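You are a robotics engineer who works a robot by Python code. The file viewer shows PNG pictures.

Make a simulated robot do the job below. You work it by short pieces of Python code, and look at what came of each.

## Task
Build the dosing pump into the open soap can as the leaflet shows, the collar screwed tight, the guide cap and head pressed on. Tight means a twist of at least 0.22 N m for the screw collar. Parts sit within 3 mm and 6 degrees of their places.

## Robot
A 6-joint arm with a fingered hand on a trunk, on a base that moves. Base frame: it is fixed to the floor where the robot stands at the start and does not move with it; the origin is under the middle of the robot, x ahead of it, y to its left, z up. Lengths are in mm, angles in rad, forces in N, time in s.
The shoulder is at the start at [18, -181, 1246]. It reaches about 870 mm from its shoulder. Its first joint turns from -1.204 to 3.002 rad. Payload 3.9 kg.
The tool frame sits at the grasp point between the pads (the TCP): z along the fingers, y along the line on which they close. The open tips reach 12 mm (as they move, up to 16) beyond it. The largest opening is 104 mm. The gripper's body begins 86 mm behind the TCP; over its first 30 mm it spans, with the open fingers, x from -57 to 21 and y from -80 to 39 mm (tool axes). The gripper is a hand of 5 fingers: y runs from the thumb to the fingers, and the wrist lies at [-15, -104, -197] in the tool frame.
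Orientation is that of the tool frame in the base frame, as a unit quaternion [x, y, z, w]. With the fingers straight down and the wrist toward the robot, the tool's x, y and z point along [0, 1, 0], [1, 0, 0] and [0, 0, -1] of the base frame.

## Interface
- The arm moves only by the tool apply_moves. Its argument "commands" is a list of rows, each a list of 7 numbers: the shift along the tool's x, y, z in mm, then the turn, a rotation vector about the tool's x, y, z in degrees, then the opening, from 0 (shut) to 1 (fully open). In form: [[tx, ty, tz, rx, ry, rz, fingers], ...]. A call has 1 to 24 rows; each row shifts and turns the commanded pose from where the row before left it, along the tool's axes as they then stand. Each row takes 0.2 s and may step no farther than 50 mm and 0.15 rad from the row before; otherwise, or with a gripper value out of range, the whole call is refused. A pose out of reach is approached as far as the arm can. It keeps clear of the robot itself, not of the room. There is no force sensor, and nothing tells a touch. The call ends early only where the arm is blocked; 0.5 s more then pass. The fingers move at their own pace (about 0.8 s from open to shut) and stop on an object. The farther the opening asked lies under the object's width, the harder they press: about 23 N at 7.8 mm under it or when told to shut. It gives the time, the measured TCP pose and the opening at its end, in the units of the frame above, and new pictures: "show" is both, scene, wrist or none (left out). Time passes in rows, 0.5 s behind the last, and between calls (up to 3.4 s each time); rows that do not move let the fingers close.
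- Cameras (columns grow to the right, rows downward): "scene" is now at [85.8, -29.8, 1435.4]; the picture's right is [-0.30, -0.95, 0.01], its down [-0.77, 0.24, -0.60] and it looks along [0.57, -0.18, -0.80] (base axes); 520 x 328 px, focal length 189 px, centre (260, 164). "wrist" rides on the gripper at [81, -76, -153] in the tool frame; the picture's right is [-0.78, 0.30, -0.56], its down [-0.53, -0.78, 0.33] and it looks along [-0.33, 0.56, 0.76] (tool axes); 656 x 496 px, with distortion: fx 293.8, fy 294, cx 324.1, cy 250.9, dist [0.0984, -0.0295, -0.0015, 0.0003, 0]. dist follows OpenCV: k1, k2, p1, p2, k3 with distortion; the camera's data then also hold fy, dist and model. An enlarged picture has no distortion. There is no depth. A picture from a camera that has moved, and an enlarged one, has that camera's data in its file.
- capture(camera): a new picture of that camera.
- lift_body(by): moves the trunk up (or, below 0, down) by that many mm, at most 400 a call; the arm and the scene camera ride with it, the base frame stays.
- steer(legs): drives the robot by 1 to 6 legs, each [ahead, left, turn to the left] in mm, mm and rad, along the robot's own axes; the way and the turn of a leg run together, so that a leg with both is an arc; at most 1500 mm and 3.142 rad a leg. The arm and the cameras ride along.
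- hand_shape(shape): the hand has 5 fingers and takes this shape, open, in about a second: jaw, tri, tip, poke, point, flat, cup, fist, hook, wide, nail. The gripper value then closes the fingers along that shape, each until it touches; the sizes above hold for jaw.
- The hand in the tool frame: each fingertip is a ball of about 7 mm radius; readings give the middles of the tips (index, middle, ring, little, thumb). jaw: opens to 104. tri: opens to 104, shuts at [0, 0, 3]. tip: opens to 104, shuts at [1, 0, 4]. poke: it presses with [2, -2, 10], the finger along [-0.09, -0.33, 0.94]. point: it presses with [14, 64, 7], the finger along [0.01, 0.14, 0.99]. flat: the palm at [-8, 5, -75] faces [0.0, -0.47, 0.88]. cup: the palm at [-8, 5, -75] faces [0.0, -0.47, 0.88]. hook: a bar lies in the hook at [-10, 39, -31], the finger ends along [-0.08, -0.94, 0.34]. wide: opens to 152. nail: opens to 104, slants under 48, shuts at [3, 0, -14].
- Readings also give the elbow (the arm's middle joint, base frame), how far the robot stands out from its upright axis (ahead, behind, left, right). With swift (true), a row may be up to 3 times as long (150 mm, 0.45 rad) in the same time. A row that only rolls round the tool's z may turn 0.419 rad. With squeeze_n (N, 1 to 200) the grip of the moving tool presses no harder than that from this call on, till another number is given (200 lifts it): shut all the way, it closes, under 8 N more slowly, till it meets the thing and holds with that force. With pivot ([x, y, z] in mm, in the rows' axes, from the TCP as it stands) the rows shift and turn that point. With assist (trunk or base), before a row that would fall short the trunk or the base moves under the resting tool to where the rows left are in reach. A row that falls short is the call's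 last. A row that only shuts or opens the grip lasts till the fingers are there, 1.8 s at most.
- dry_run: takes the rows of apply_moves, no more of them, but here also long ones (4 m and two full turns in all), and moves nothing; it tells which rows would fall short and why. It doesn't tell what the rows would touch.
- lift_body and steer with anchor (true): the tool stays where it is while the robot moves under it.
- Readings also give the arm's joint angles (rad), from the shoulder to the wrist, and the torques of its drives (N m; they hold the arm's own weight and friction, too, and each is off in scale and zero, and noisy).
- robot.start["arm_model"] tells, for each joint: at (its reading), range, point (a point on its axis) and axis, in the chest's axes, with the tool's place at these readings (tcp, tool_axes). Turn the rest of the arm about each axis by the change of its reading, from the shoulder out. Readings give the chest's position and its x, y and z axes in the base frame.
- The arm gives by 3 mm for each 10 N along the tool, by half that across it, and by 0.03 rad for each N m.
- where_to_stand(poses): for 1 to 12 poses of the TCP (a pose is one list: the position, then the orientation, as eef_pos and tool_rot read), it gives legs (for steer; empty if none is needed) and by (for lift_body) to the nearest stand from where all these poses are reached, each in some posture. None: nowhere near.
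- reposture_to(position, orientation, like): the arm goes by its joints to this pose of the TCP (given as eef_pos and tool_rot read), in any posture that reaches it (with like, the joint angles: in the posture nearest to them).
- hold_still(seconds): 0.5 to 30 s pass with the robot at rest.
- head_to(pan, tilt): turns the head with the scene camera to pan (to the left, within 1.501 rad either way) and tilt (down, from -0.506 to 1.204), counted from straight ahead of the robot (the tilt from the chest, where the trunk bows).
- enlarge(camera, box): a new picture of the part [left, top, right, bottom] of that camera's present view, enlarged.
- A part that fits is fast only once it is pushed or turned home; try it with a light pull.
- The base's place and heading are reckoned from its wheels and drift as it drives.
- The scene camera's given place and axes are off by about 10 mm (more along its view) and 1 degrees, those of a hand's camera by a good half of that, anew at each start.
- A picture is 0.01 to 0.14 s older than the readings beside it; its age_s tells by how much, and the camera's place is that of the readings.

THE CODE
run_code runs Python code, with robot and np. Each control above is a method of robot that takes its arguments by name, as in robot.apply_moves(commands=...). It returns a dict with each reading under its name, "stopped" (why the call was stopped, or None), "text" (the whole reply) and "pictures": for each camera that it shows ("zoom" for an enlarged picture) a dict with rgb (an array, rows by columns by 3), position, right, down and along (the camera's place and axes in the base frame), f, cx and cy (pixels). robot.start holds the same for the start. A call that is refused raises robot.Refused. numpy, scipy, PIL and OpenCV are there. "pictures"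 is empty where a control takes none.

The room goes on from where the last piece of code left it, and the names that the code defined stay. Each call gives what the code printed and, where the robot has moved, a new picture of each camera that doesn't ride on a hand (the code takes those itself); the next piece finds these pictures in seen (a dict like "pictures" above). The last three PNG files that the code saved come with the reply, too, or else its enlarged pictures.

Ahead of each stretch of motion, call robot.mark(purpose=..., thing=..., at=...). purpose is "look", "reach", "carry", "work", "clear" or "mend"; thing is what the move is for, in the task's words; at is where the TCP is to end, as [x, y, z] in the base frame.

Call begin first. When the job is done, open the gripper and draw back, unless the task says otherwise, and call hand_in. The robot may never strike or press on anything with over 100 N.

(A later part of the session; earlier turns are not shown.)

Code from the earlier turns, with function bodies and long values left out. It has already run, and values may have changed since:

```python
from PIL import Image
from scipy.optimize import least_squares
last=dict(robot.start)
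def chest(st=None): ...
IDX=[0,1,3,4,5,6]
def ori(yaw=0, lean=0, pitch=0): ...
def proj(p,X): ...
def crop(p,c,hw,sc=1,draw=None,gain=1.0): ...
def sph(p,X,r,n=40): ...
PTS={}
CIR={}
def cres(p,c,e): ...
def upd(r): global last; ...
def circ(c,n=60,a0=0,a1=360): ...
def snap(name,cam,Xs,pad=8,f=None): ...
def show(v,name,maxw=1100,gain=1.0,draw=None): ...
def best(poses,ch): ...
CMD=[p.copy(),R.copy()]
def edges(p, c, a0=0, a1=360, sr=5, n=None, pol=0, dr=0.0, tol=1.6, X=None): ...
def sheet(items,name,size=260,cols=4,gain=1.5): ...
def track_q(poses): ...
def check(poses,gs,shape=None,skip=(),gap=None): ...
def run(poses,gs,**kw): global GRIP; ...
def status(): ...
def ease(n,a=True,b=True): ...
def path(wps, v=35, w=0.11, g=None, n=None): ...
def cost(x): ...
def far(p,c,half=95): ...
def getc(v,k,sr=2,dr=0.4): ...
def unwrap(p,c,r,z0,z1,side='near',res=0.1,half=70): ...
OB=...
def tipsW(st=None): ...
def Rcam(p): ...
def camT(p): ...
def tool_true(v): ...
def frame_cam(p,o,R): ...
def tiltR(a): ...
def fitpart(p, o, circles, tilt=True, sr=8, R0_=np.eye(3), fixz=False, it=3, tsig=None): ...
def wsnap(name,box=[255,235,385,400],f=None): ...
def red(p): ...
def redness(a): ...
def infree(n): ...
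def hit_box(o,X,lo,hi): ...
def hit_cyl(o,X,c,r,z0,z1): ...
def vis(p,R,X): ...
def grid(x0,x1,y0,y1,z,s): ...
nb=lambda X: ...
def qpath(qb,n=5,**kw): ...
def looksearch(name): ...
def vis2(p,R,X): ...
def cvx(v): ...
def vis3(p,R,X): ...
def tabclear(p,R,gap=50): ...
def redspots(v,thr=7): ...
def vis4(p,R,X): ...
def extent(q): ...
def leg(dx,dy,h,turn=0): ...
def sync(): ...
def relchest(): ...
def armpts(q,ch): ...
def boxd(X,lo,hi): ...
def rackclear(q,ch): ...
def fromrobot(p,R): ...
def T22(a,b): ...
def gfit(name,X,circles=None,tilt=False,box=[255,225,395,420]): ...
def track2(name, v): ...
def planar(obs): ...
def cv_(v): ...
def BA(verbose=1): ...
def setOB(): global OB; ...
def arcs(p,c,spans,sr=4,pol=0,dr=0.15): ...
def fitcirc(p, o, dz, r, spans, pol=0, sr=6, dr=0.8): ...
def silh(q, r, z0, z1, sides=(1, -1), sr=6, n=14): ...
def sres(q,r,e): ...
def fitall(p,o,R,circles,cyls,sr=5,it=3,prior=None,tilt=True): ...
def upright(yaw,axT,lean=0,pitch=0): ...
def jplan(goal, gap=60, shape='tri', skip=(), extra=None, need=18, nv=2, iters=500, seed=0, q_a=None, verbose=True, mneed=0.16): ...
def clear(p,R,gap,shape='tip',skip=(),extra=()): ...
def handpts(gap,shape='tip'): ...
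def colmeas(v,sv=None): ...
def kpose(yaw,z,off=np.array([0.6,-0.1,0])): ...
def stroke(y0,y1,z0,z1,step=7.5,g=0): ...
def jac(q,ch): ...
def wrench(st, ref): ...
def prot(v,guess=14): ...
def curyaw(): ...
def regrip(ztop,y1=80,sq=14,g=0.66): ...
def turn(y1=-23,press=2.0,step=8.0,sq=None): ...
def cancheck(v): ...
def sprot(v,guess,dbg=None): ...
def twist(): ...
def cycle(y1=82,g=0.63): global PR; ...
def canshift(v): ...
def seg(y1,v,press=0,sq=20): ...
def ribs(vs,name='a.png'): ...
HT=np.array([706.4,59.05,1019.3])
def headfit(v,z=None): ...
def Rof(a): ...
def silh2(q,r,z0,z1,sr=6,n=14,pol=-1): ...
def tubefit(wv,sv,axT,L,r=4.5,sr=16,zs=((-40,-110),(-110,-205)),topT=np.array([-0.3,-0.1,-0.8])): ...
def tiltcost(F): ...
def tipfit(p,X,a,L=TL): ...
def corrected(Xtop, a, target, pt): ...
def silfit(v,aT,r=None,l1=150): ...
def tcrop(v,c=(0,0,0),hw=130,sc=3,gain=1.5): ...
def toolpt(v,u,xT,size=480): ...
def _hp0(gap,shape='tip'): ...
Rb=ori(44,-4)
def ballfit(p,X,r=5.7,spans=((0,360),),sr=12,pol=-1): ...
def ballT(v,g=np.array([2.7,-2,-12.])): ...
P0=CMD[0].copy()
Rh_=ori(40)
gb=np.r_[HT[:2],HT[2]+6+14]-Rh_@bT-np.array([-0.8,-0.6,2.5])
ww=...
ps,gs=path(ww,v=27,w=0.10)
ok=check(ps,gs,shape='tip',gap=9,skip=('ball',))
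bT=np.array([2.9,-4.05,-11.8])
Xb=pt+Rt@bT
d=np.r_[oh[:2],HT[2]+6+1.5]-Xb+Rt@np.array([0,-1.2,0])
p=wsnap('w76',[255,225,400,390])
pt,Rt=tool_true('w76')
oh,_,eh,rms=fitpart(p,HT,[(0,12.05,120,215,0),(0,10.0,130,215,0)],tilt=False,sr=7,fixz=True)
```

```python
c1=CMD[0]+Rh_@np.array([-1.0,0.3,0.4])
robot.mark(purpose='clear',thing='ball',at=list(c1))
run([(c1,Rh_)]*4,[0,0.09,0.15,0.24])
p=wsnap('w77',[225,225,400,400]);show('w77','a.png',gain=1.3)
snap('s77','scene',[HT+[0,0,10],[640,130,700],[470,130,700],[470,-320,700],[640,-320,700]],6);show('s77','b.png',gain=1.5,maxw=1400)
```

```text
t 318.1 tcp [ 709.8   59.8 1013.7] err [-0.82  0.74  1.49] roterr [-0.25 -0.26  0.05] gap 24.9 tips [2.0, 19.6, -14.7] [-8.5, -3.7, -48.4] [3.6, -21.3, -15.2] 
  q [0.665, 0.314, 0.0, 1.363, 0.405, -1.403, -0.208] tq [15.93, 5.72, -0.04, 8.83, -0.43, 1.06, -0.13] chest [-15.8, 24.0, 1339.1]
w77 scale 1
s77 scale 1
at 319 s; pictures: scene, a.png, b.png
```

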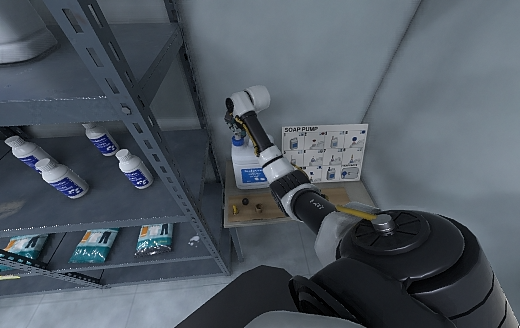

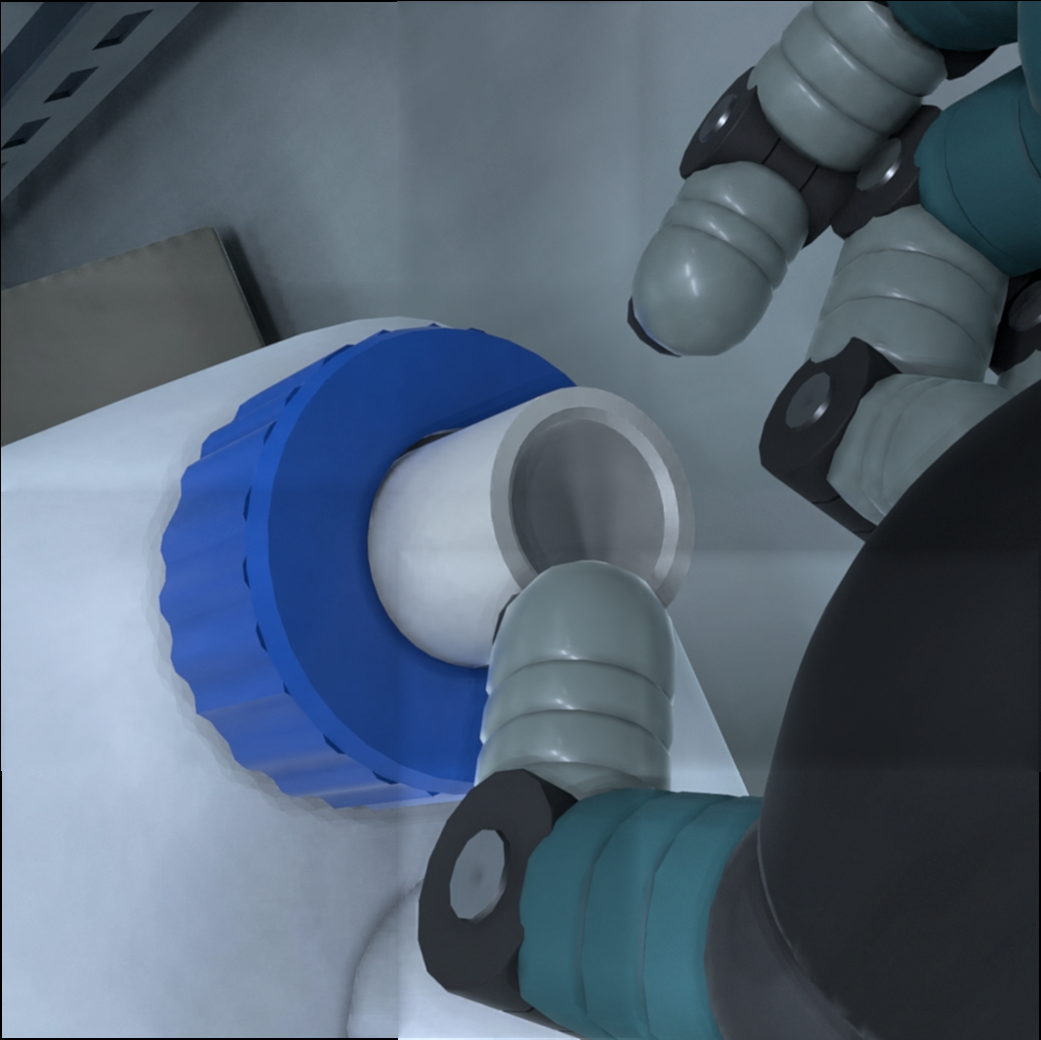

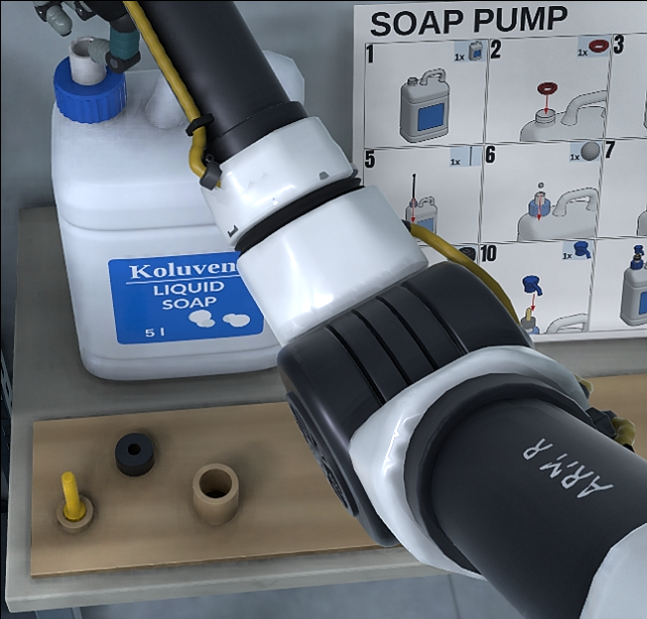

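```python
OB.pop('ball',None);SHAPE='tri';ch=chest(last);camT_=np.array([81,-76,-153.]);SP=PTS['m_spring']
for yaw in (-60,-45,-30,-15,0,15):
    for lean,pitch in ((0,0),(10,0),(0,-10),(10,-10)):
        R=ori(yaw,lean,pitch);c=R@camT_;pg=np.r_[HT[:2]-c[:2],1050]
        m,Q=best([(pg,R)],ch);print(yaw,lean,pitch,pg.round(),m,'%.0f %s'%clear(pg,R,50,'tri'))
for yaw in range(-60,71,10):
    R=ori(yaw);m,Q=best([(np.r_[SP[:2],z],R) for z in (745,800,850)],ch);print(yaw,m,Q[0][IDX],'%.0f %s'%clear(np.r_[SP[:2],745],R,45,'tri',skip=('spring',)))
```

```text
-60 0 0 [ 674.  -47. 1050.] [0.12] 36 handle
-60 10 0 [ 698.  -33. 1050.] [0.25] 34 handle
-60 0 -10 [ 660.  -23. 1050.] [0.02] 35 handle
-60 10 -10 [ 686.   -8. 1050.] [0.16] 29 handle
-45 0 0 [ 703.  -52. 1050.] [0.27] 38 handle
-45 10 0 [ 723.  -32. 1050.] [0.39] 35 handle
-45 0 -10 [ 683.  -32. 1050.] [0.14] 29 handle
-45 10 -10 [ 704.  -11. 1050.] [0.27] 30 handle
-30 0 0 [ 732.  -49. 1050.] [0.42] 35 handle
-30 10 0 [ 746.  -25. 1050.] [0.52] 36 handle
-30 0 -10 [ 708.  -35. 1050.] [0.27] 35 handle
-30 10 -10 [ 723.  -10. 1050.] [0.37] 42 handle
-15 0 0 [ 759.  -39. 1050.] [0.56] 39 handle
-15 10 0 [ 766.  -12. 1050.] [0.63] 39 wall
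-15 0 -10 [ 732.  -32. 1050.] [0.39] 40 handle
-15 10 -10 [ 740.   -3. 1050.] [0.46] 44 handle
0 0 0 [ 782.  -22. 1050.] [0.62] 22 wall
0 10 0 [ 782.    6. 1050.] [0.66] 22 wall
0 0 -10 [ 755.  -22. 1050.] [0.5] 42 handle
0 10 -10 [ 755.    8. 1050.] [0.53] 43 wall
15 0 0 [ 801.    0. 1050.] [0.46] 2 wall
15 10 0 [ 794.   27. 1050.] [0.48] 6 wall
15 0 -10 [ 774.   -7. 1050.] [0.4] 15 wall
15 10 -10 [ 766.   22. 1050.] [0.42] 19 wall
-60 [0.22 0.26 0.32] [-0.08  0.26  1.36 -0.4  -1.32  1.72] 50 head
-50 [0.24 0.29 0.35] [-0.14  0.28  1.41 -0.39 -1.22  1.6 ] 51 head
-40 [0.26 0.33 0.4 ] [-0.19  0.3   1.45 -0.37 -1.11  1.47] 53 head
-30 [0.3  0.37 0.46] [-0.24  0.34  1.48 -0.32 -0.99  1.34] 50 th
-20 [0.34 0.42 0.53] [-0.29  0.38  1.51 -0.25 -0.88  1.2 ] 45 th
-10 [0.38 0.48 0.59] [-0.32  0.42  1.52 -0.16 -0.77  1.03] 40 th
0 [0.42 0.54 0.59] [-0.35  0.46  1.54 -0.04 -0.68  0.84] 35 th
10 [0.45 0.56 0.58] [-0.37  0.51  1.55  0.14 -0.6   0.61] 32 th
20 [0.4  0.48 0.49] [-0.37  0.56  1.55  0.35 -0.55  0.33] 31 th
30 [0.39 0.42 0.38] [-0.37  0.62  1.55  0.61 -0.54  0.02] 30 th
40 [0.41 0.4  0.3 ] [-0.35  0.68  1.54  0.88 -0.56 -0.31] 32 th
50 [0.47 0.43 0.28] [-0.32  0.72  1.5   1.13 -0.62 -0.63] 32 th
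60 [0.58 0.51 0.33] [-0.27  0.75  1.44  1.32 -0.73 -0.92] 31 th
70 [0.71 0.57 0.34] [-0.2   0.76  1.36  1.43 -0.86 -1.16] 32 th
at 319 s; pictures: none, as the robot has not moved
```

```python
up=(CMD[0]+[0,-4,38],CMD[1]);SHAPE='nail'
robot.mark(purpose='clear',thing='ball',at=list(up[0]))
ps,gs=path([up],v=20,g=0.3);run(ps,gs)
upd(robot.hand_shape(shape='tri'));GRIP=1.0;SHAPE='tri'
Rl=ori(-20,0,-7);c=Rl@(tool_true('w77')[1].T@(cv_('w77')['position']-tool_true('w77')[0]));print(c)
pl=np.r_[HT[:2]-c[:2]+[0.7,0.3],1052]
ps,gs=path([(np.array([718.,15,1056]),ori(12,0,-3)),(pl,Rl)],v=30,w=0.125,g=[0.7,0.5]);ok=check(ps,gs);print([round(clear(a_,b,104*g,'tri')[0]) for (a_,b),g in zip(ps,gs)])
if ok:
    robot.mark(purpose='look',thing='ball',at=list(pl));run(ps,gs)
    snap('w78','wrist',[HT,HT-[0,0,90]],30);p=cv_('w78');print(p['position'])
    im,_=crop(p,proj(p,HT-[0,0,40]),190,2.6,[],2.0);Image.fromarray(im).save('a.png')
```

```text
t 319.7 tcp [ 709.4   55.4 1052.4] err [-1.22  0.34  2.19] roterr [-0.25 -0.26  0.05] gap 30.0 tips [1.3, 23.1, -13.5] [-7.8, -2.1, -47.2] [2.0, -23.2, -14.7] 
  q [0.703, 0.337, 0.0, 1.419, 0.422, -1.492, -0.185] tq [16.62, 6.14, -0.18, 8.22, -0.34, 1.02, -0.16] chest [-15.8, 23.9, 1339.1]
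[-24.15  91.71 152.95]
rows 11 maxstep 10.7 mm 0.122 rad ikerr 0.0 margin 0.39 dq 0.10 clear 40.7 handle @10 qend [ 0.78  0.32  1.22 -0.1  -1.62  0.68]
dry: every row is in reach
[45, 42, 41, 43, 47, 52, 49, 46, 43, 42, 41]
t 323.3 tcp [ 729.2  -33.5 1054.2] err [-2.05 -1.14  2.2 ] roterr [-0.05  0.26 -0.16] gap 48.4 tips [8.9, 31.6, 3.9] [-9.6, 31.5, 3.8] [-0.3, -30.8, 3.5] 
  q [0.78, 0.319, 0.0, 1.239, -0.106, -1.637, 0.682] tq [16.98, 5.68, 0.05, 7.97, -0.84, 0.9, -0.16] chest [-15.6, 23.8, 1339.1]
[ 705.43   59.   1208.72]
at 323 s; pictures: scene, a.png
```

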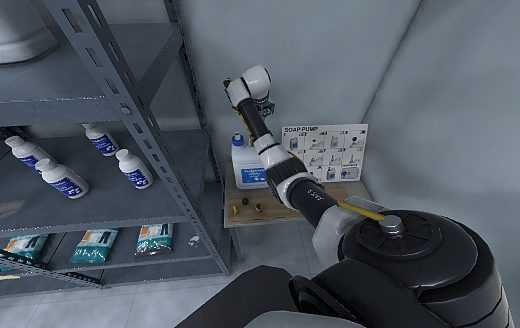

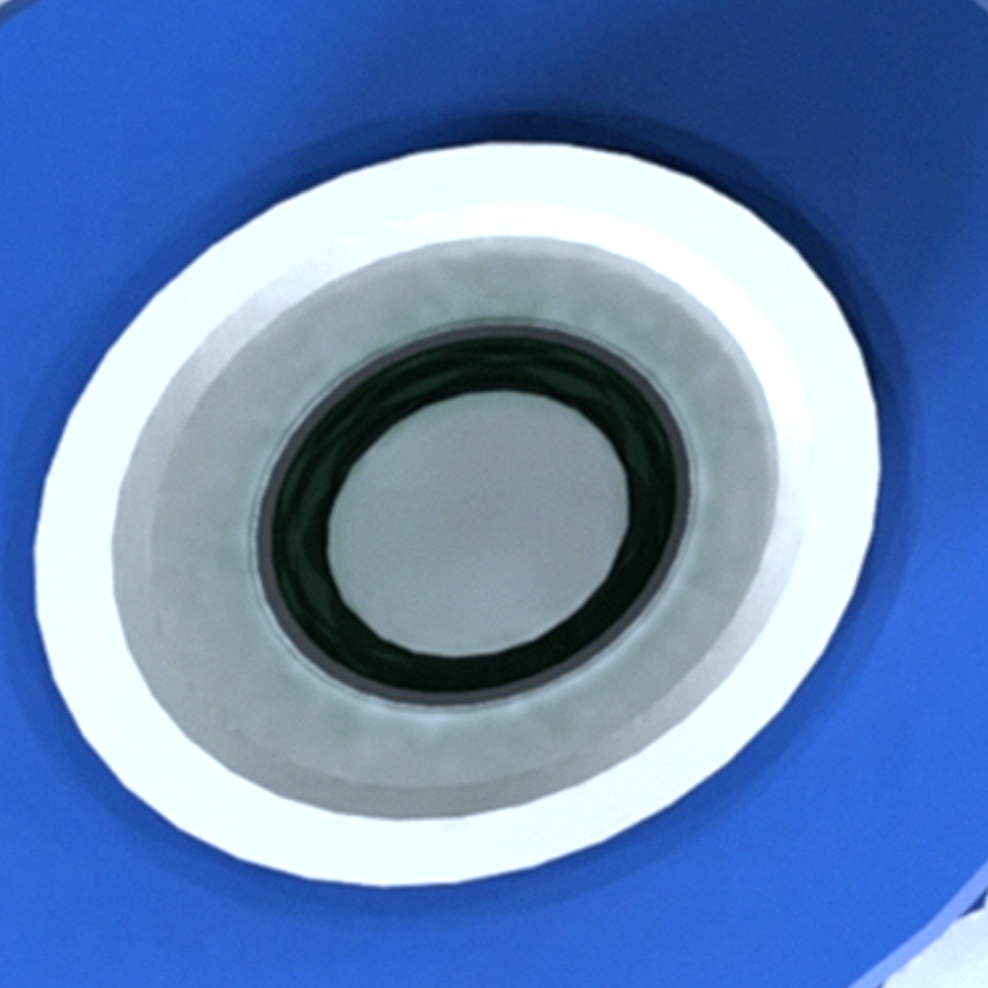

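```python
def dfit(p,c0,pol=0,sr=4):
    c=np.array(c0,float)
    for k in range(3):
        e=edges(p,c,0,360,sr=sr if k==0 else 1.5,pol=pol,dr=0.15 if k==0 else 0.05)
        o=least_squares(lambda x:cres(p,np.r_[x,c[3]],e),c[:3],loss='soft_l1',f_scale=0.4);c[:3]=o.x
    print(c,'rms %.2f'%np.sqrt(np.mean(o.fun**2)),len(e));return c,e
ch_,e0=dfit(p,np.r_[HT,12.05],-1,8);_,e1=dfit(p,np.r_[ch_[:2],ch_[2]-1,9.02],1)
_,e2=dfit(p,np.r_[ch_[:2],944,8.13],1);_,e3=dfit(p,np.r_[ch_[:2],947,5.95],-1);_,e4=dfit(p,np.r_[ch_[:2],934,9.02],1)
im,_=crop(p,proj(p,HT-[0,0,40]),130,3.8,[(e,(255,0,0)) for e in (e1,e2,e3,e4)],2.4);Image.fromarray(im).save('a.png')
Rs_=ori(-5);w=jplan((np.r_[SP[:2],805],Rs_),gap=52,need=34,iters=400,mneed=0.22,nv=2)
for a_,b in w: print(a_,np.degrees(np.arctan2(b[1,1],b[0,1])).round(),b[:,2],'%.0f %s'%clear(a_,b,52,'tri'))
ps,gs=path(w,v=34,w=0.10,g=0.52);ok=check(ps,gs);print([round(clear(a_,b,52,'tri')[0]) for a_,b in ps]);Q,_=track_q(ps);print(np.abs(np.diff(Q,axis=0)).max(1))
```

```text
[ 705.8    59.53 1019.84   12.05] rms 0.18 90
[ 705.79   59.53 1018.46    9.02] rms 0.22 67
[705.67  59.53 943.65   8.13] rms 0.11 90
[705.23  59.32 947.44   5.95] rms 0.22 85
[705.65  59.54 933.79   9.02] rms 0.12 90
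len 422 ang 25 clear 37.8 margin 0.38 extra 0.0 elbow ymin -304
[ 728.77  -73.76 1052.72] -21.0 [-0.08  0.04 -1.  ] 41 handle
[ 723.07 -110.07 1041.7 ] -22.0 [-0.05  0.02 -1.  ] 40 handle
[ 705.87 -135.29 1010.57] -22.0 [-0.03  0.   -1.  ] 41 handle
[ 673.45 -151.4   958.76] -22.0 [-0.03 -0.02 -1.  ] 38 can
[ 630.08 -162.77  903.3 ] -20.0 [-0.03 -0.03 -1.  ] 56 can
[ 586.37 -170.11  859.11] -17.0 [-0.03 -0.03 -1.  ] 69 can
[ 546.37 -173.1   827.71] -11.0 [-0.02 -0.02 -1.  ] 65 spring
[ 506.22 -172.98  805.  ] -5.0 [ 0.  0. -1.] 47 spring
rows 15 maxstep 34.0 mm 0.063 rad ikerr 0.0 margin 0.39 dq 0.11 clear 36.7 can @5 qend [-0.42  0.56  1.77 -0.03 -0.89  1.  ]
dry: every row is in reach
[41, 41, 40, 41, 41, 37, 39, 50, 56, 59, 71, 73, 56, 48, 47]
[0.05 0.07 0.1  0.11 0.1  0.1  0.1  0.09 0.1  0.1  0.1  0.09 0.07 0.04]
at 323 s; pictures: scene, a.png
```

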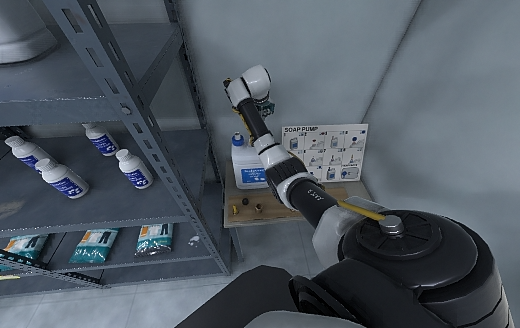

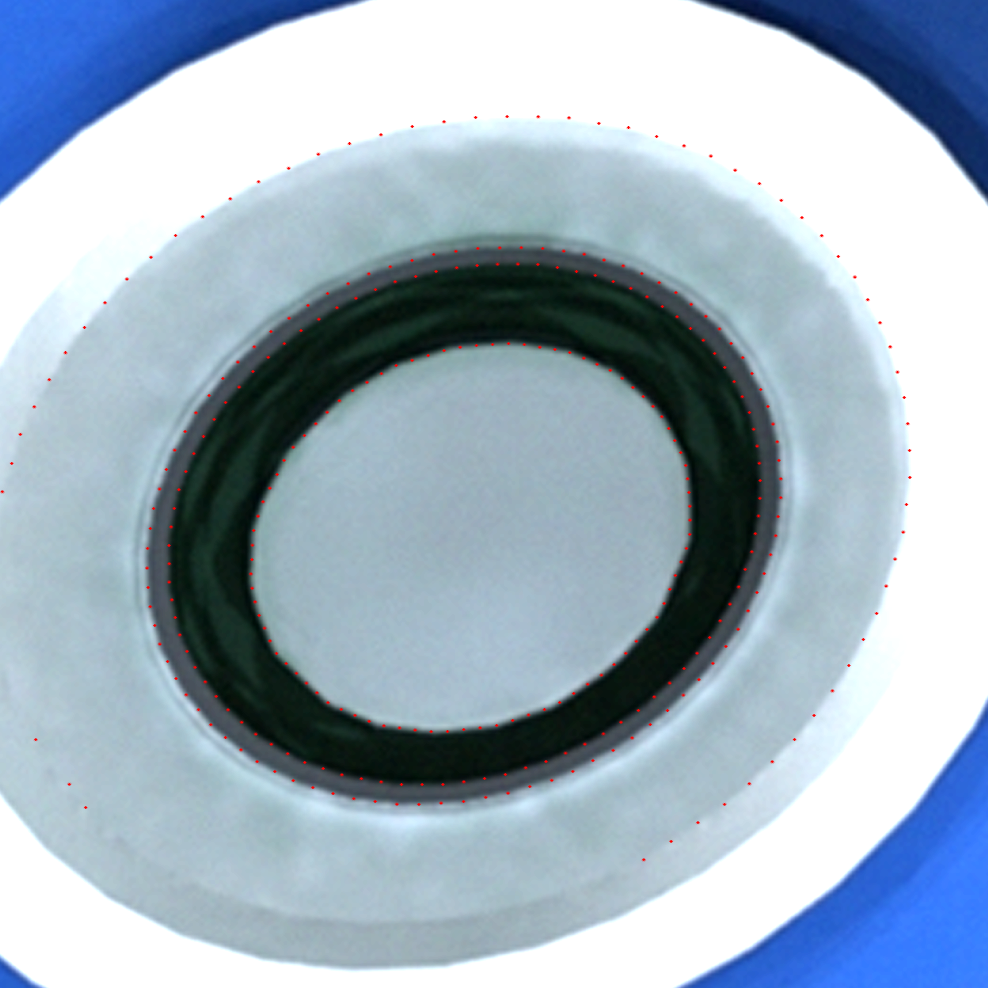

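```python
robot.mark(purpose='reach',thing='spring',at=[SP[0],SP[1],745])
run(ps,gs)
p=wsnap('w79',[190,235,385,410])
show('w79','a.png',gain=1.5,draw=[(proj(p,circ(np.r_[SP,8])),(255,255,0)),(proj(p,circ(np.r_[SP[:2],718,14])),(255,0,255))])
snap('s79','scene',[SP+[0,0,70],np.r_[SP[:2],700],CIR['head_o'][:3]],12);show('s79','b.png',gain=1.4)
```

```text
t 326.9 tcp [ 502.2 -174.   808.8] err [-4.02 -1.02  3.8 ] roterr [-0.01 -0.16  0.06] gap 54.0 tips [8.8, 33.9, 3.7] [-9.4, 33.7, 3.6] [0.3, -35.6, 2.7] 
  q [-0.435, 0.559, 0.0, 1.798, -0.038, -0.908, 1.005] tq [2.79, 9.33, -0.13, 7.55, -0.75, 0.72, -0.15] chest [-18.1, 22.1, 1339.1]
w79 scale 0.9507346585998271
s79 scale 1
at 327 s; pictures: scene, a.png, b.png
```

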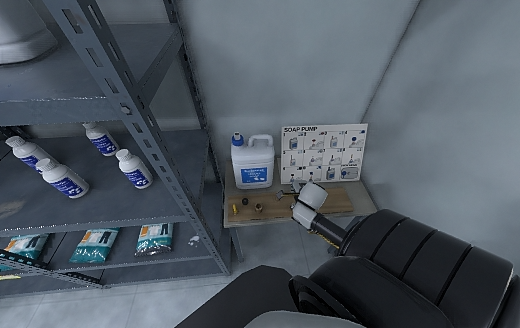

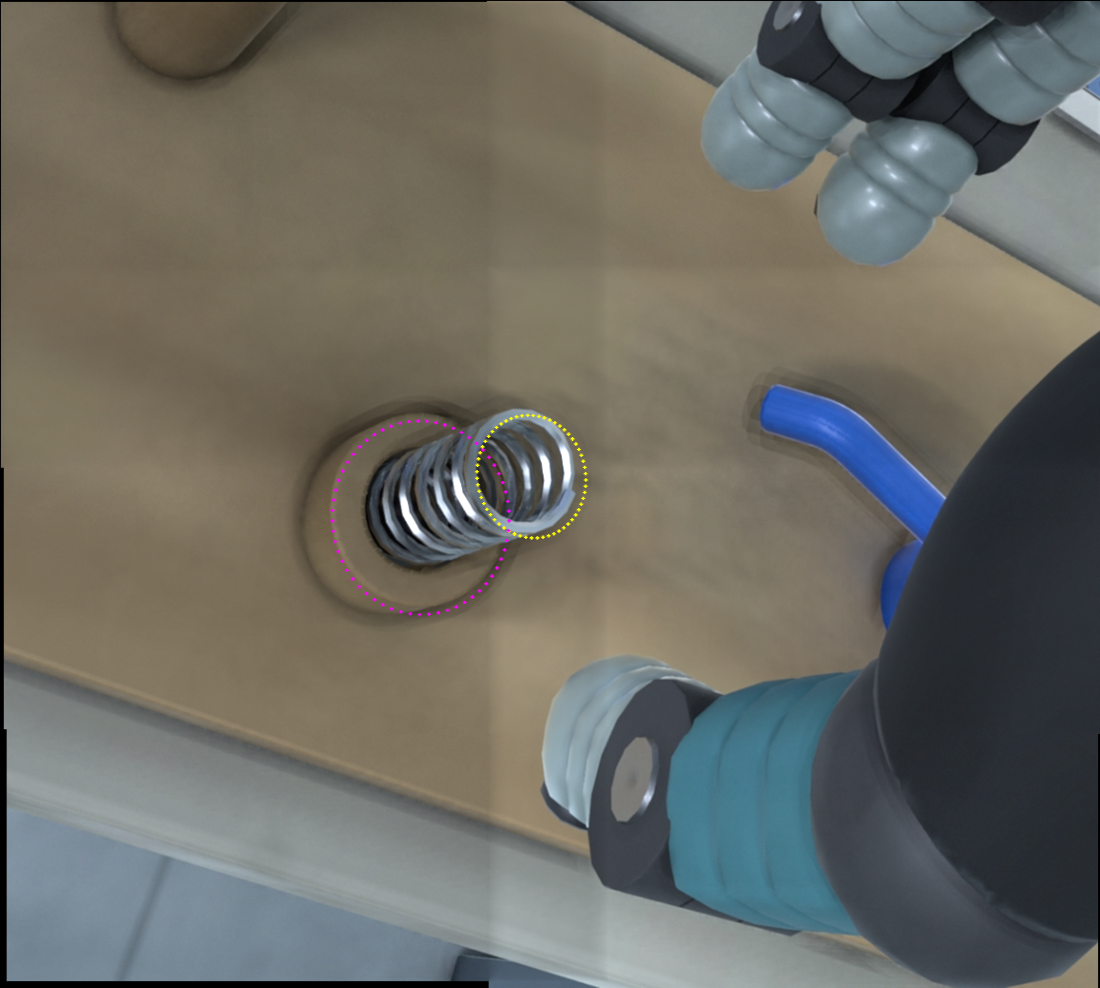

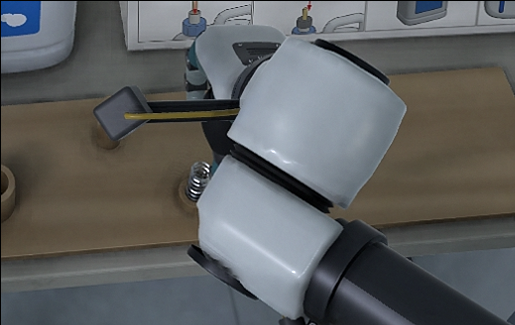

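```python
hb=np.r_[SP[:2],707.4,14.0]
for k in range(3):
    e1=arcs(p,hb,[(95,265)],sr=6 if k==0 else 2,dr=0.4 if k==0 else 0.1,pol=-1)
    o=least_squares(lambda x:cres(p,np.r_[x[:2],707.4,x[2]],e1),hb[[0,1,3]],loss='soft_l1',f_scale=0.4);hb[[0,1,3]]=o.x
print('holder base',hb,np.sqrt(np.mean(o.fun**2)))
c=np.r_[hb[:2],751,8.0]
for k in range(3):
    e2=arcs(p,c,[(-95,95)],sr=14 if k==0 else 2,dr=0.3 if k==0 else 0.1,pol=-1)
    o=least_squares(lambda x:cres(p,np.r_[x[:2],751,x[2]],e2),c[[0,1,3]],loss='soft_l1',f_scale=0.4);c[[0,1,3]]=o.x
print('top at z 751',c,np.sqrt(np.mean(o.fun**2)))
d=(c[:3]-p['position']);d/=np.linalg.norm(d);t=(hb[:2]-c[:2])@d[:2]/(d[:2]@d[:2]);Xs=c[:3]+t*d;print('over holder',Xs)
im,_=crop(p,proj(p,np.r_[hb[:2],730]),170,3,[(e1,(255,0,255)),(e2,(255,255,0))],1.6);Image.fromarray(im).save('a.png')
sheet([(v,np.r_[hb[:2],730],40,[(proj(cv_(v),circ(np.r_[Xs,c[3]],20)),(255,0,0)),(proj(cv_(v),circ(hb,30)),(255,0,255))],v) for v in ('s42b','s60','s62','s79')],'b.png',size=400,cols=4)
```

```text
holder base [ 507.27 -172.46  707.4    13.88] 0.4375116835749815
top at z 751 [ 507.05 -172.3   751.      8.19] 0.41334567402373096
over holder [ 507.22 -172.5   750.52]
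at 327 s; pictures: a.png, b.png
```

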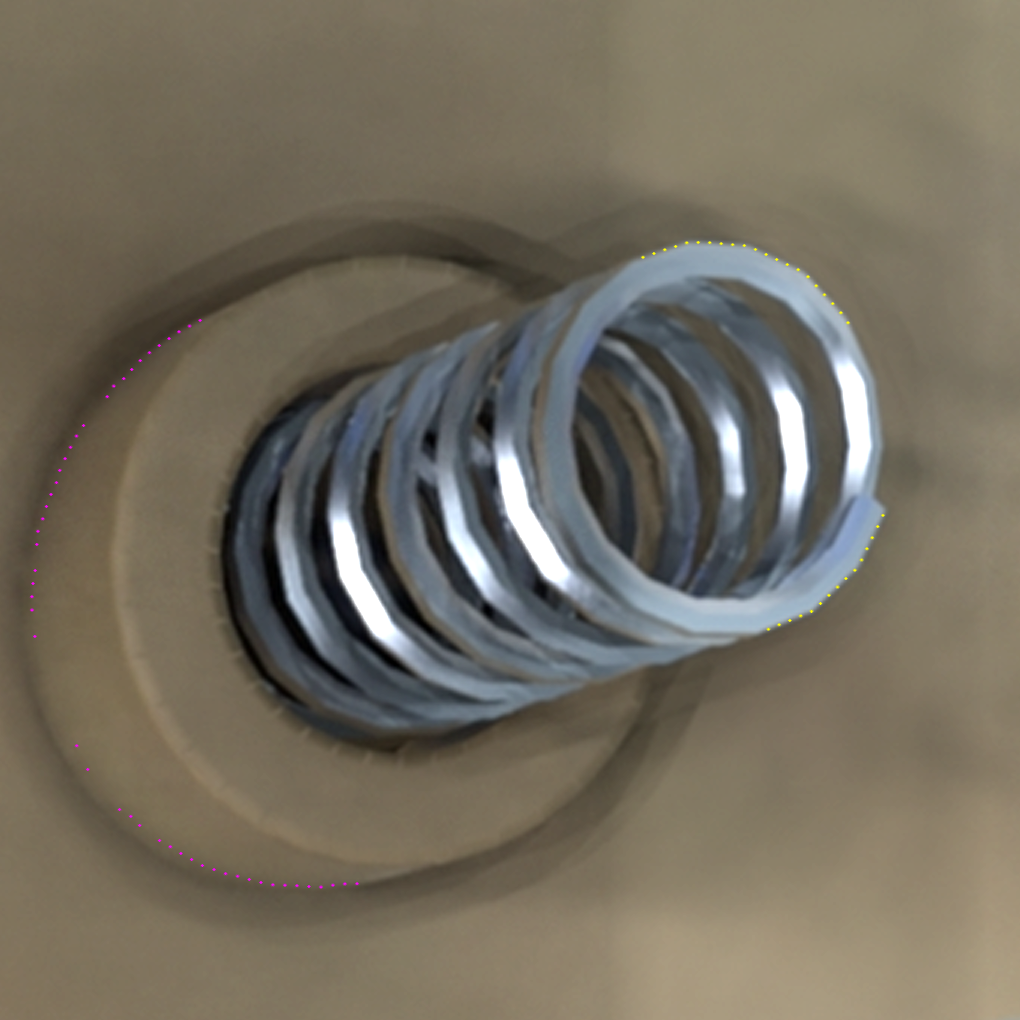

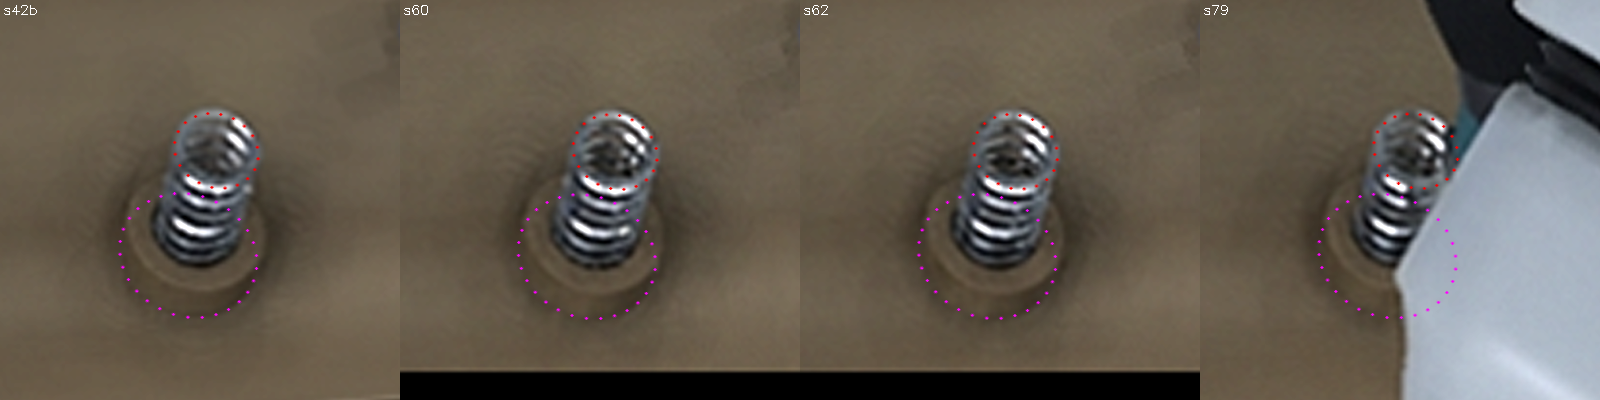

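```python
pt,Rt=tool_true('w79');Xs=np.array([507.2,-172.5,750.8]);sT=np.array([-0.3,-0.2,-4.6])
d=Xs-Rt@sT-pt;print(d,pt);pg=CMD[0]+d
ps,gs=path([(np.r_[pg[:2],pg[2]+30],Rs_),(pg,Rs_)],v=7,g=[0.5,0.42])
def springtop(v,g,spans=((-95,95),),sr=10,pol=0):
    p=cv_(v);pt,Rt=tool_true(v);c=np.r_[pt+Rt@g,8.15]
    for k in range(3):
        e=arcs(p,c,spans,sr=sr if k==0 else 2,dr=0.1,pol=pol)
        o=least_squares(lambda x:cres(p,np.r_[x[:2],c[2:]],e),c[:2],loss='soft_l1',f_scale=0.4);c[:2]=o.x
    print(v,c,'in tool',Rt.T@(c[:3]-pt),'rms %.2f'%np.sqrt(np.mean(o.fun**2)));return c,e
if check(ps,gs,skip=('spring',)):
    run(ps,gs);p=wsnap('w80',[235,235,385,400]);pt,Rt=tool_true('w80')
    c,e=springtop('w80',Rt.T@(Xs-pt),pol=-1)
    show('w80','a.png',gain=1.5,draw=[(e,(255,255,0))])
```

```text
[  5.68  -0.12 -62.38] [ 501.76 -172.09  808.58]
rows 11 maxstep 7.3 mm 0.000 rad ikerr 0.0 margin 0.40 dq 0.05 clear 34.7 th @10 qend [-0.31  0.44  1.5  -0.1  -0.72  0.92]
dry: every row is in reach
t 330.3 tcp [ 511.7 -173.4  745.2] err [-0.2  -0.3   2.58] roterr [ 0.08 -0.08  0.06] gap 42.7 tips [9.4, 28.4, 4.4] [-9.0, 28.6, 4.0] [-0.2, -30.6, 3.4] 
  q [-0.319, 0.435, 0.0, 1.527, -0.105, -0.735, 0.932] tq [4.28, 9.58, -0.17, 7.33, -0.69, 0.86, -0.16] chest [-18.0, 22.3, 1339.1]
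w80 [ 507.14 -173.6   750.8     8.15] in tool [-0.5  -3.18 -5.78] rms 0.42
w80 scale 1
at 330 s; pictures: scene, a.png
```

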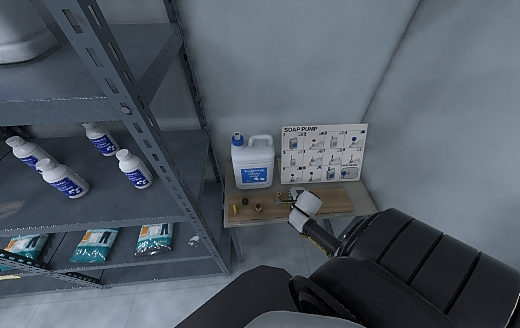

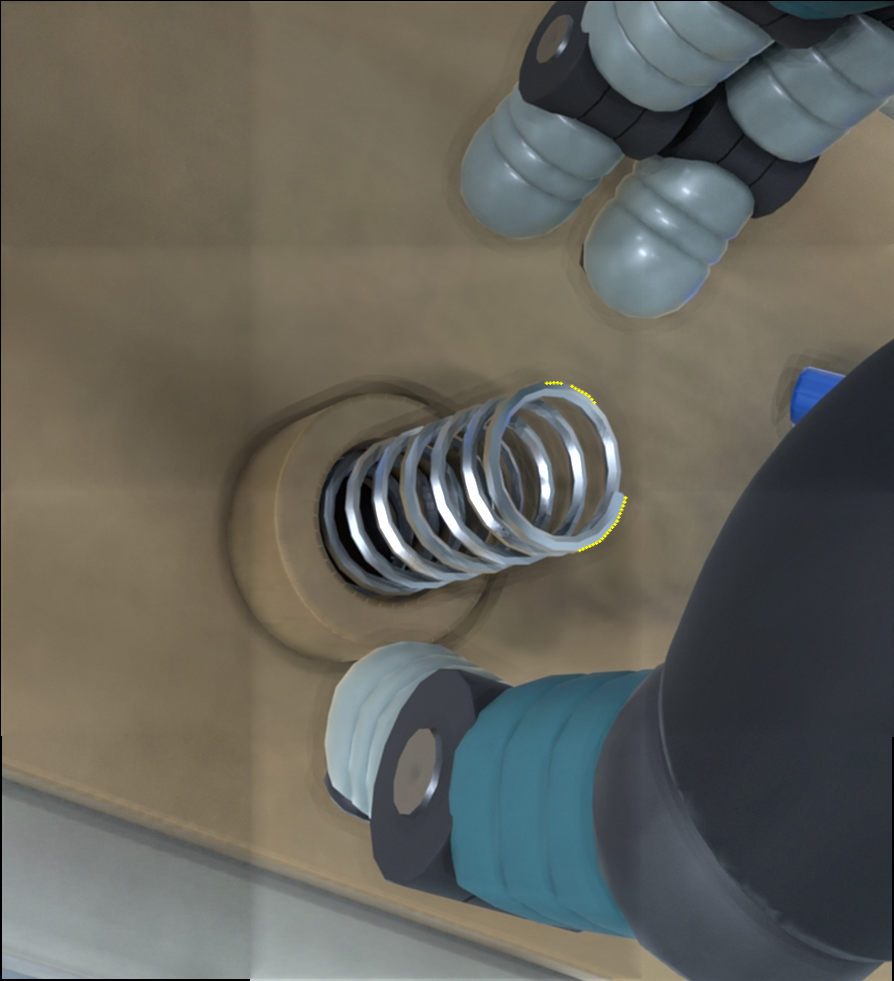

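```python
pg=CMD[0]+Rs_@np.array([-0.2,-2.9,-0.6])
robot.mark(purpose='reach',thing='spring',at=list(pg))
run([(pg,Rs_)]*5,[0.38,0.33,0.28,0,0],squeeze_n=6)
p=wsnap('w81',[235,235,385,400]);pt,Rt=tool_true('w81')
c,e=springtop('w81',np.array([-0.3,-0.2,-5.2]),spans=((-60,80),),pol=0)
show('w81','a.png',gain=1.5,draw=[(e,(255,255,0))])
```

```text
t 333.4 tcp [ 508.3 -174.7  746.3] err [-0.69 -1.65  3.08] roterr [ 0.08 -0.08  0.06] gap 9.3 tips [6.9, 9.6, 3.6] [-9.0, 9.4, 3.9] [0.5, -14.6, 3.2] 
  q [-0.328, 0.436, 0.0, 1.536, -0.106, -0.735, 0.937] tq [3.48, 9.18, -0.26, 7.59, -0.75, 0.69, -0.11] chest [-18.1, 22.3, 1339.1]
w81 [ 508.4  -174.66  751.78    8.15] in tool [-0.4   0.58 -5.2 ] rms 0.54
w81 scale 1
at 333 s; pictures: scene, a.png
```

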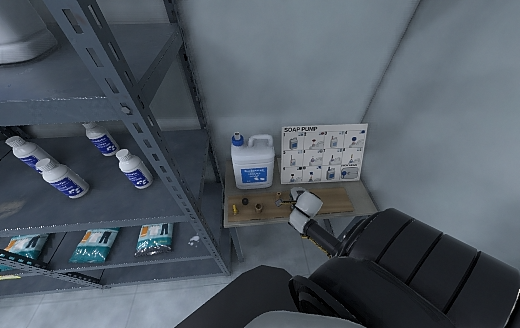

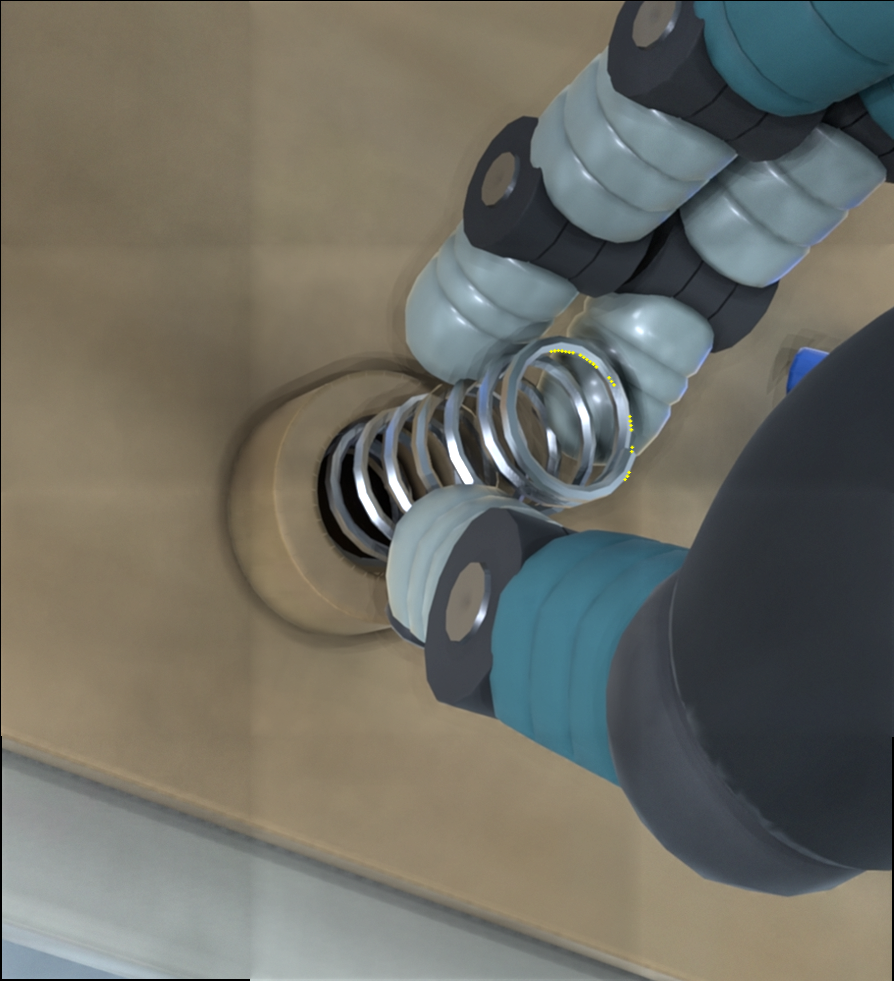

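```python
P0=CMD[0].copy()
robot.mark(purpose='carry',thing='spring',at=[HT[0],HT[1],1033])
ps,gs=path([(P0+[1,0,42],Rs_)],v=7);run(ps,gs)
p=wsnap('w82',[235,235,385,400]);pt,Rt=tool_true('w82')
Image.fromarray(np.hstack([tcrop(v,(0,0,12),210,2.3) for v in ('w81','w82')])).save('a.png')
snap('s82','scene',[pt+[0,0,30],pt-[0,0,60]],14);s=cv_('s82');Image.fromarray(crop(s,proj(s,pt-[0,0,15]),60,8,[],1.4)[0]).save('b.png')
```

```text
t 335.8 tcp [ 509.6 -171.6  788.5] err [-0.39  1.45  3.28] roterr [ 0.08 -0.08  0.06] gap 10.1 tips [6.9, 9.6, 3.6] [-9.7, 9.9, 3.5] [0.5, -14.6, 3.2] 
  q [-0.387, 0.515, 0.0, 1.709, -0.051, -0.857, 0.967] tq [2.81, 9.88, -0.08, 7.89, -0.73, 0.53, -0.11] chest [-18.0, 22.2, 1339.1]
at 336 s; pictures: scene, a.png, b.png
```

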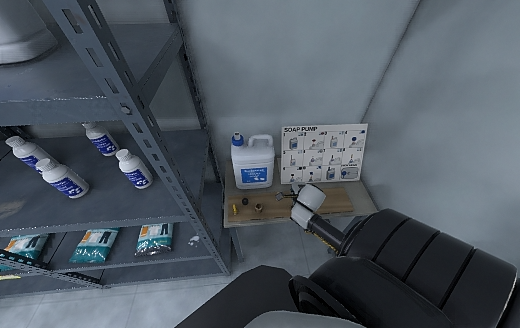

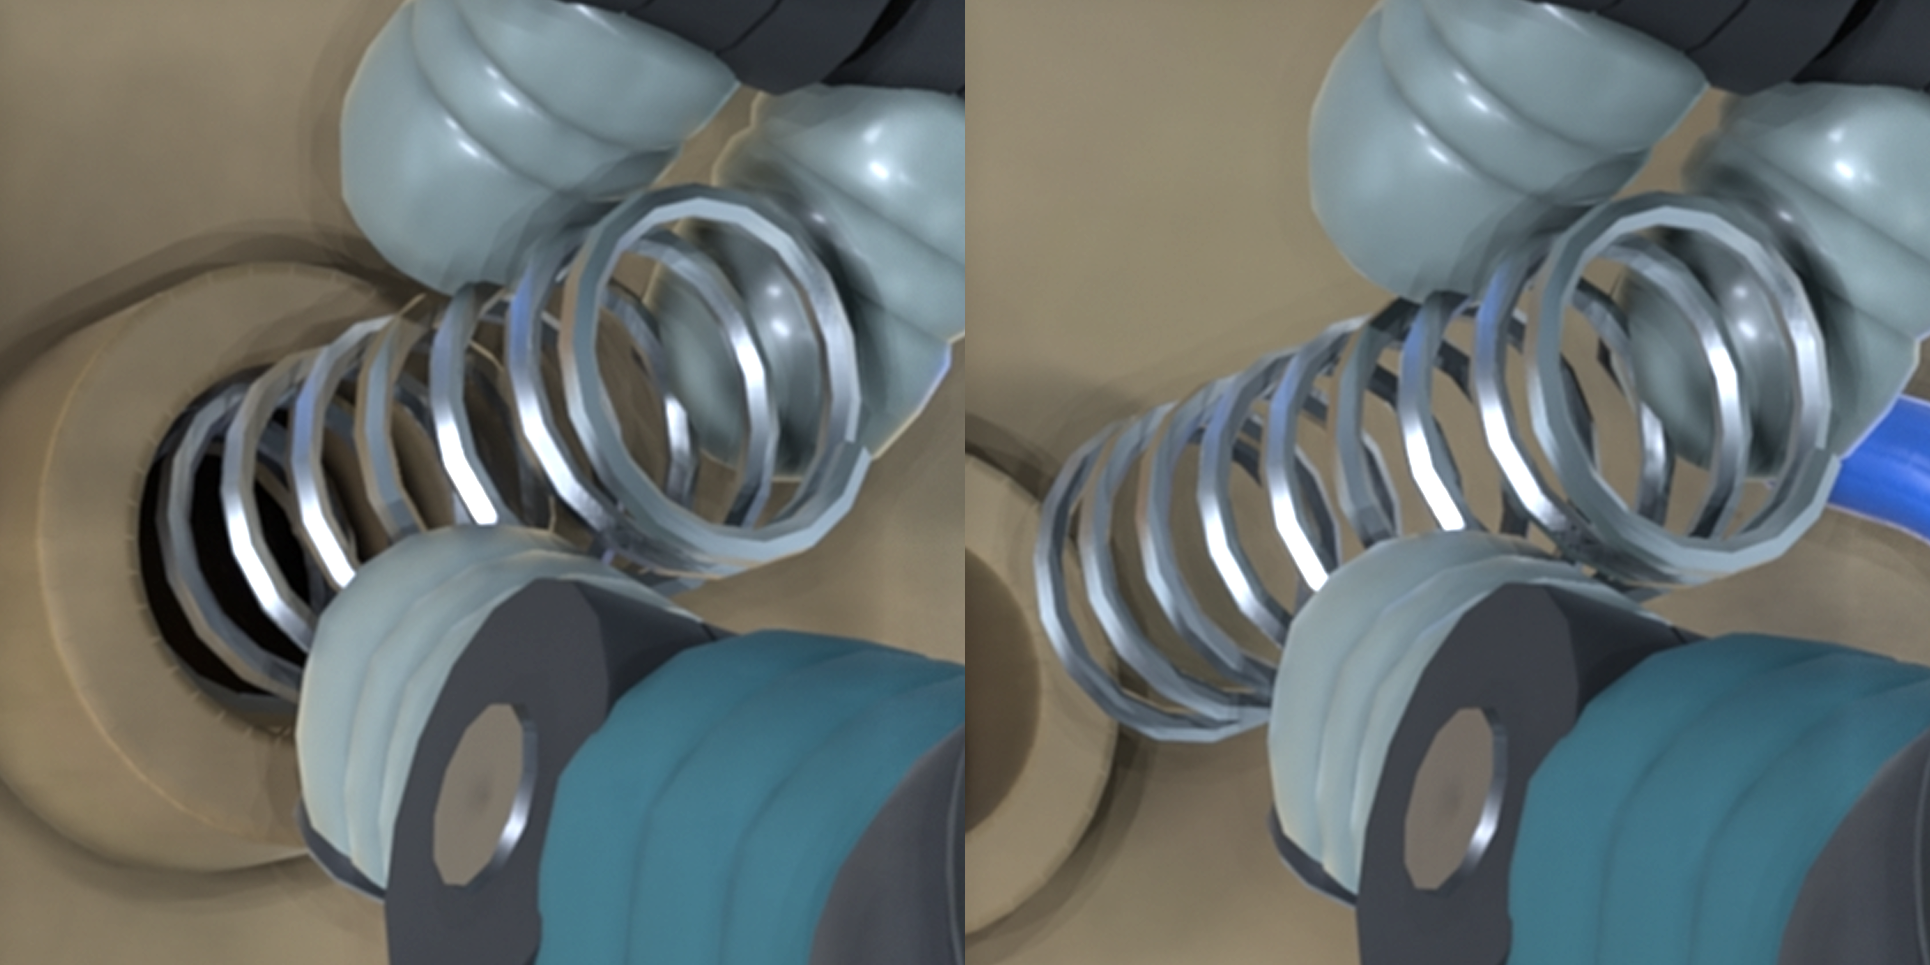

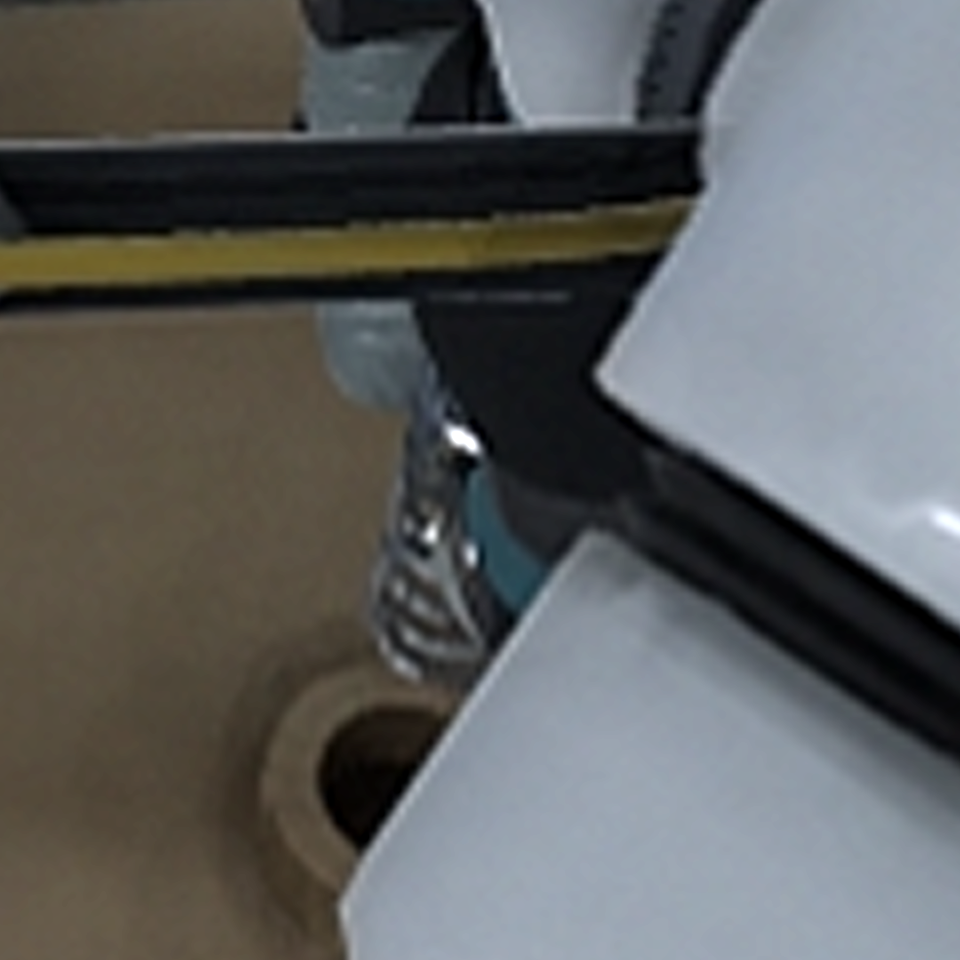

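```python
def uncrop(v,pts,c=(0,0,12),hw=210,sc=2.3,dx=0):
    q=cv_(v);pt,Rt=tool_true(v);u=proj(q,pt+Rt@np.array(c,float));x0,y0=int(u[0]-hw),int(u[1]-hw);return (np.array(pts,float)-[dx,0])/sc+[x0,y0]
topP=uncrop('w82',[(1528,380),(1537,300),(1590,220),(1660,191),(1730,205),(1795,275),(1828,390),(1838,470),(1795,545),(1715,570),(1620,545),(1555,480)],dx=965)
botP=uncrop('w82',[(1110,425),(1065,460),(1040,520),(1036,580),(1050,655),(1110,718),(1180,742),(1235,733)],dx=965)
SL=43.4
def springfit(v,topP,botP,zT=-5.2):
    q=cv_(v);pt,Rt=tool_true(v)
    def mk(x): 
        X=pt+Rt@np.array([x[0],x[1],zT]);a=Rt@np.array([x[2]/40,x[3]/40,-1]);return X,Rof(a)
    def f(x):
        X,R=mk(x);g=frame_cam(q,X,R);return np.r_[cres(g,np.array([0,0,-0.8,8.15]),topP),cres(g,np.array([0,0,-SL+1.0,8.15]),botP)]
    o=least_squares(f,np.zeros(4),loss='soft_l1',f_scale=1);X,R=mk(o.x);print(o.x,'res',o.fun.round(1));return Rt.T@(X-pt),Rt.T@R[:,2]
sT,sA=springfit('w82',topP,botP);print(sT,sA,'bottom',sT-sA*SL,'tilt',np.degrees(np.arccos(-sA[2])))
pt,Rt=tool_true('w82');g=frame_cam(p,pt+Rt@sT,Rof(Rt@sA))
im,_=crop(p,proj(p,pt+Rt@np.array([0,0,12.])),210,2.3,[(proj(g,circ(np.array([0,0,-z,8.15]),40)),(255,0,0)) for z in (0.8,SL-1)],1.5);Image.fromarray(im).save('a.png')
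s=cv_('s82');g=frame_cam(s,pt+Rt@sT,Rof(Rt@sA));Image.fromarray(crop(s,proj(s,pt-[0,0,15]),60,8,[(proj(g,circ(np.array([0,0,-z,8.15]),24)),(255,0,0)) for z in (0.8,SL-1)]+[(proj(s,circ(np.r_[hb[:2],718,13.9],24)),(255,0,255))],1.4)[0]).save('b.png')
```

```text
[-0.96  2.11 -1.26  2.31] res [-2.2 -0.1  0.7 -3.4 -7.1 -4.7 -0.2 -5.9 -4.   1.3 -1.9 -4.9 -0.9 -1.2  0.4  0.6 -2.5 -0.4 -0.1 -0.9]
[-0.96  2.11 -5.2 ] [-0.03  0.06 -1.  ] bottom [ 0.41 -0.39 38.11] tilt 3.7715728465889473
at 336 s; pictures: a.png, b.png
```

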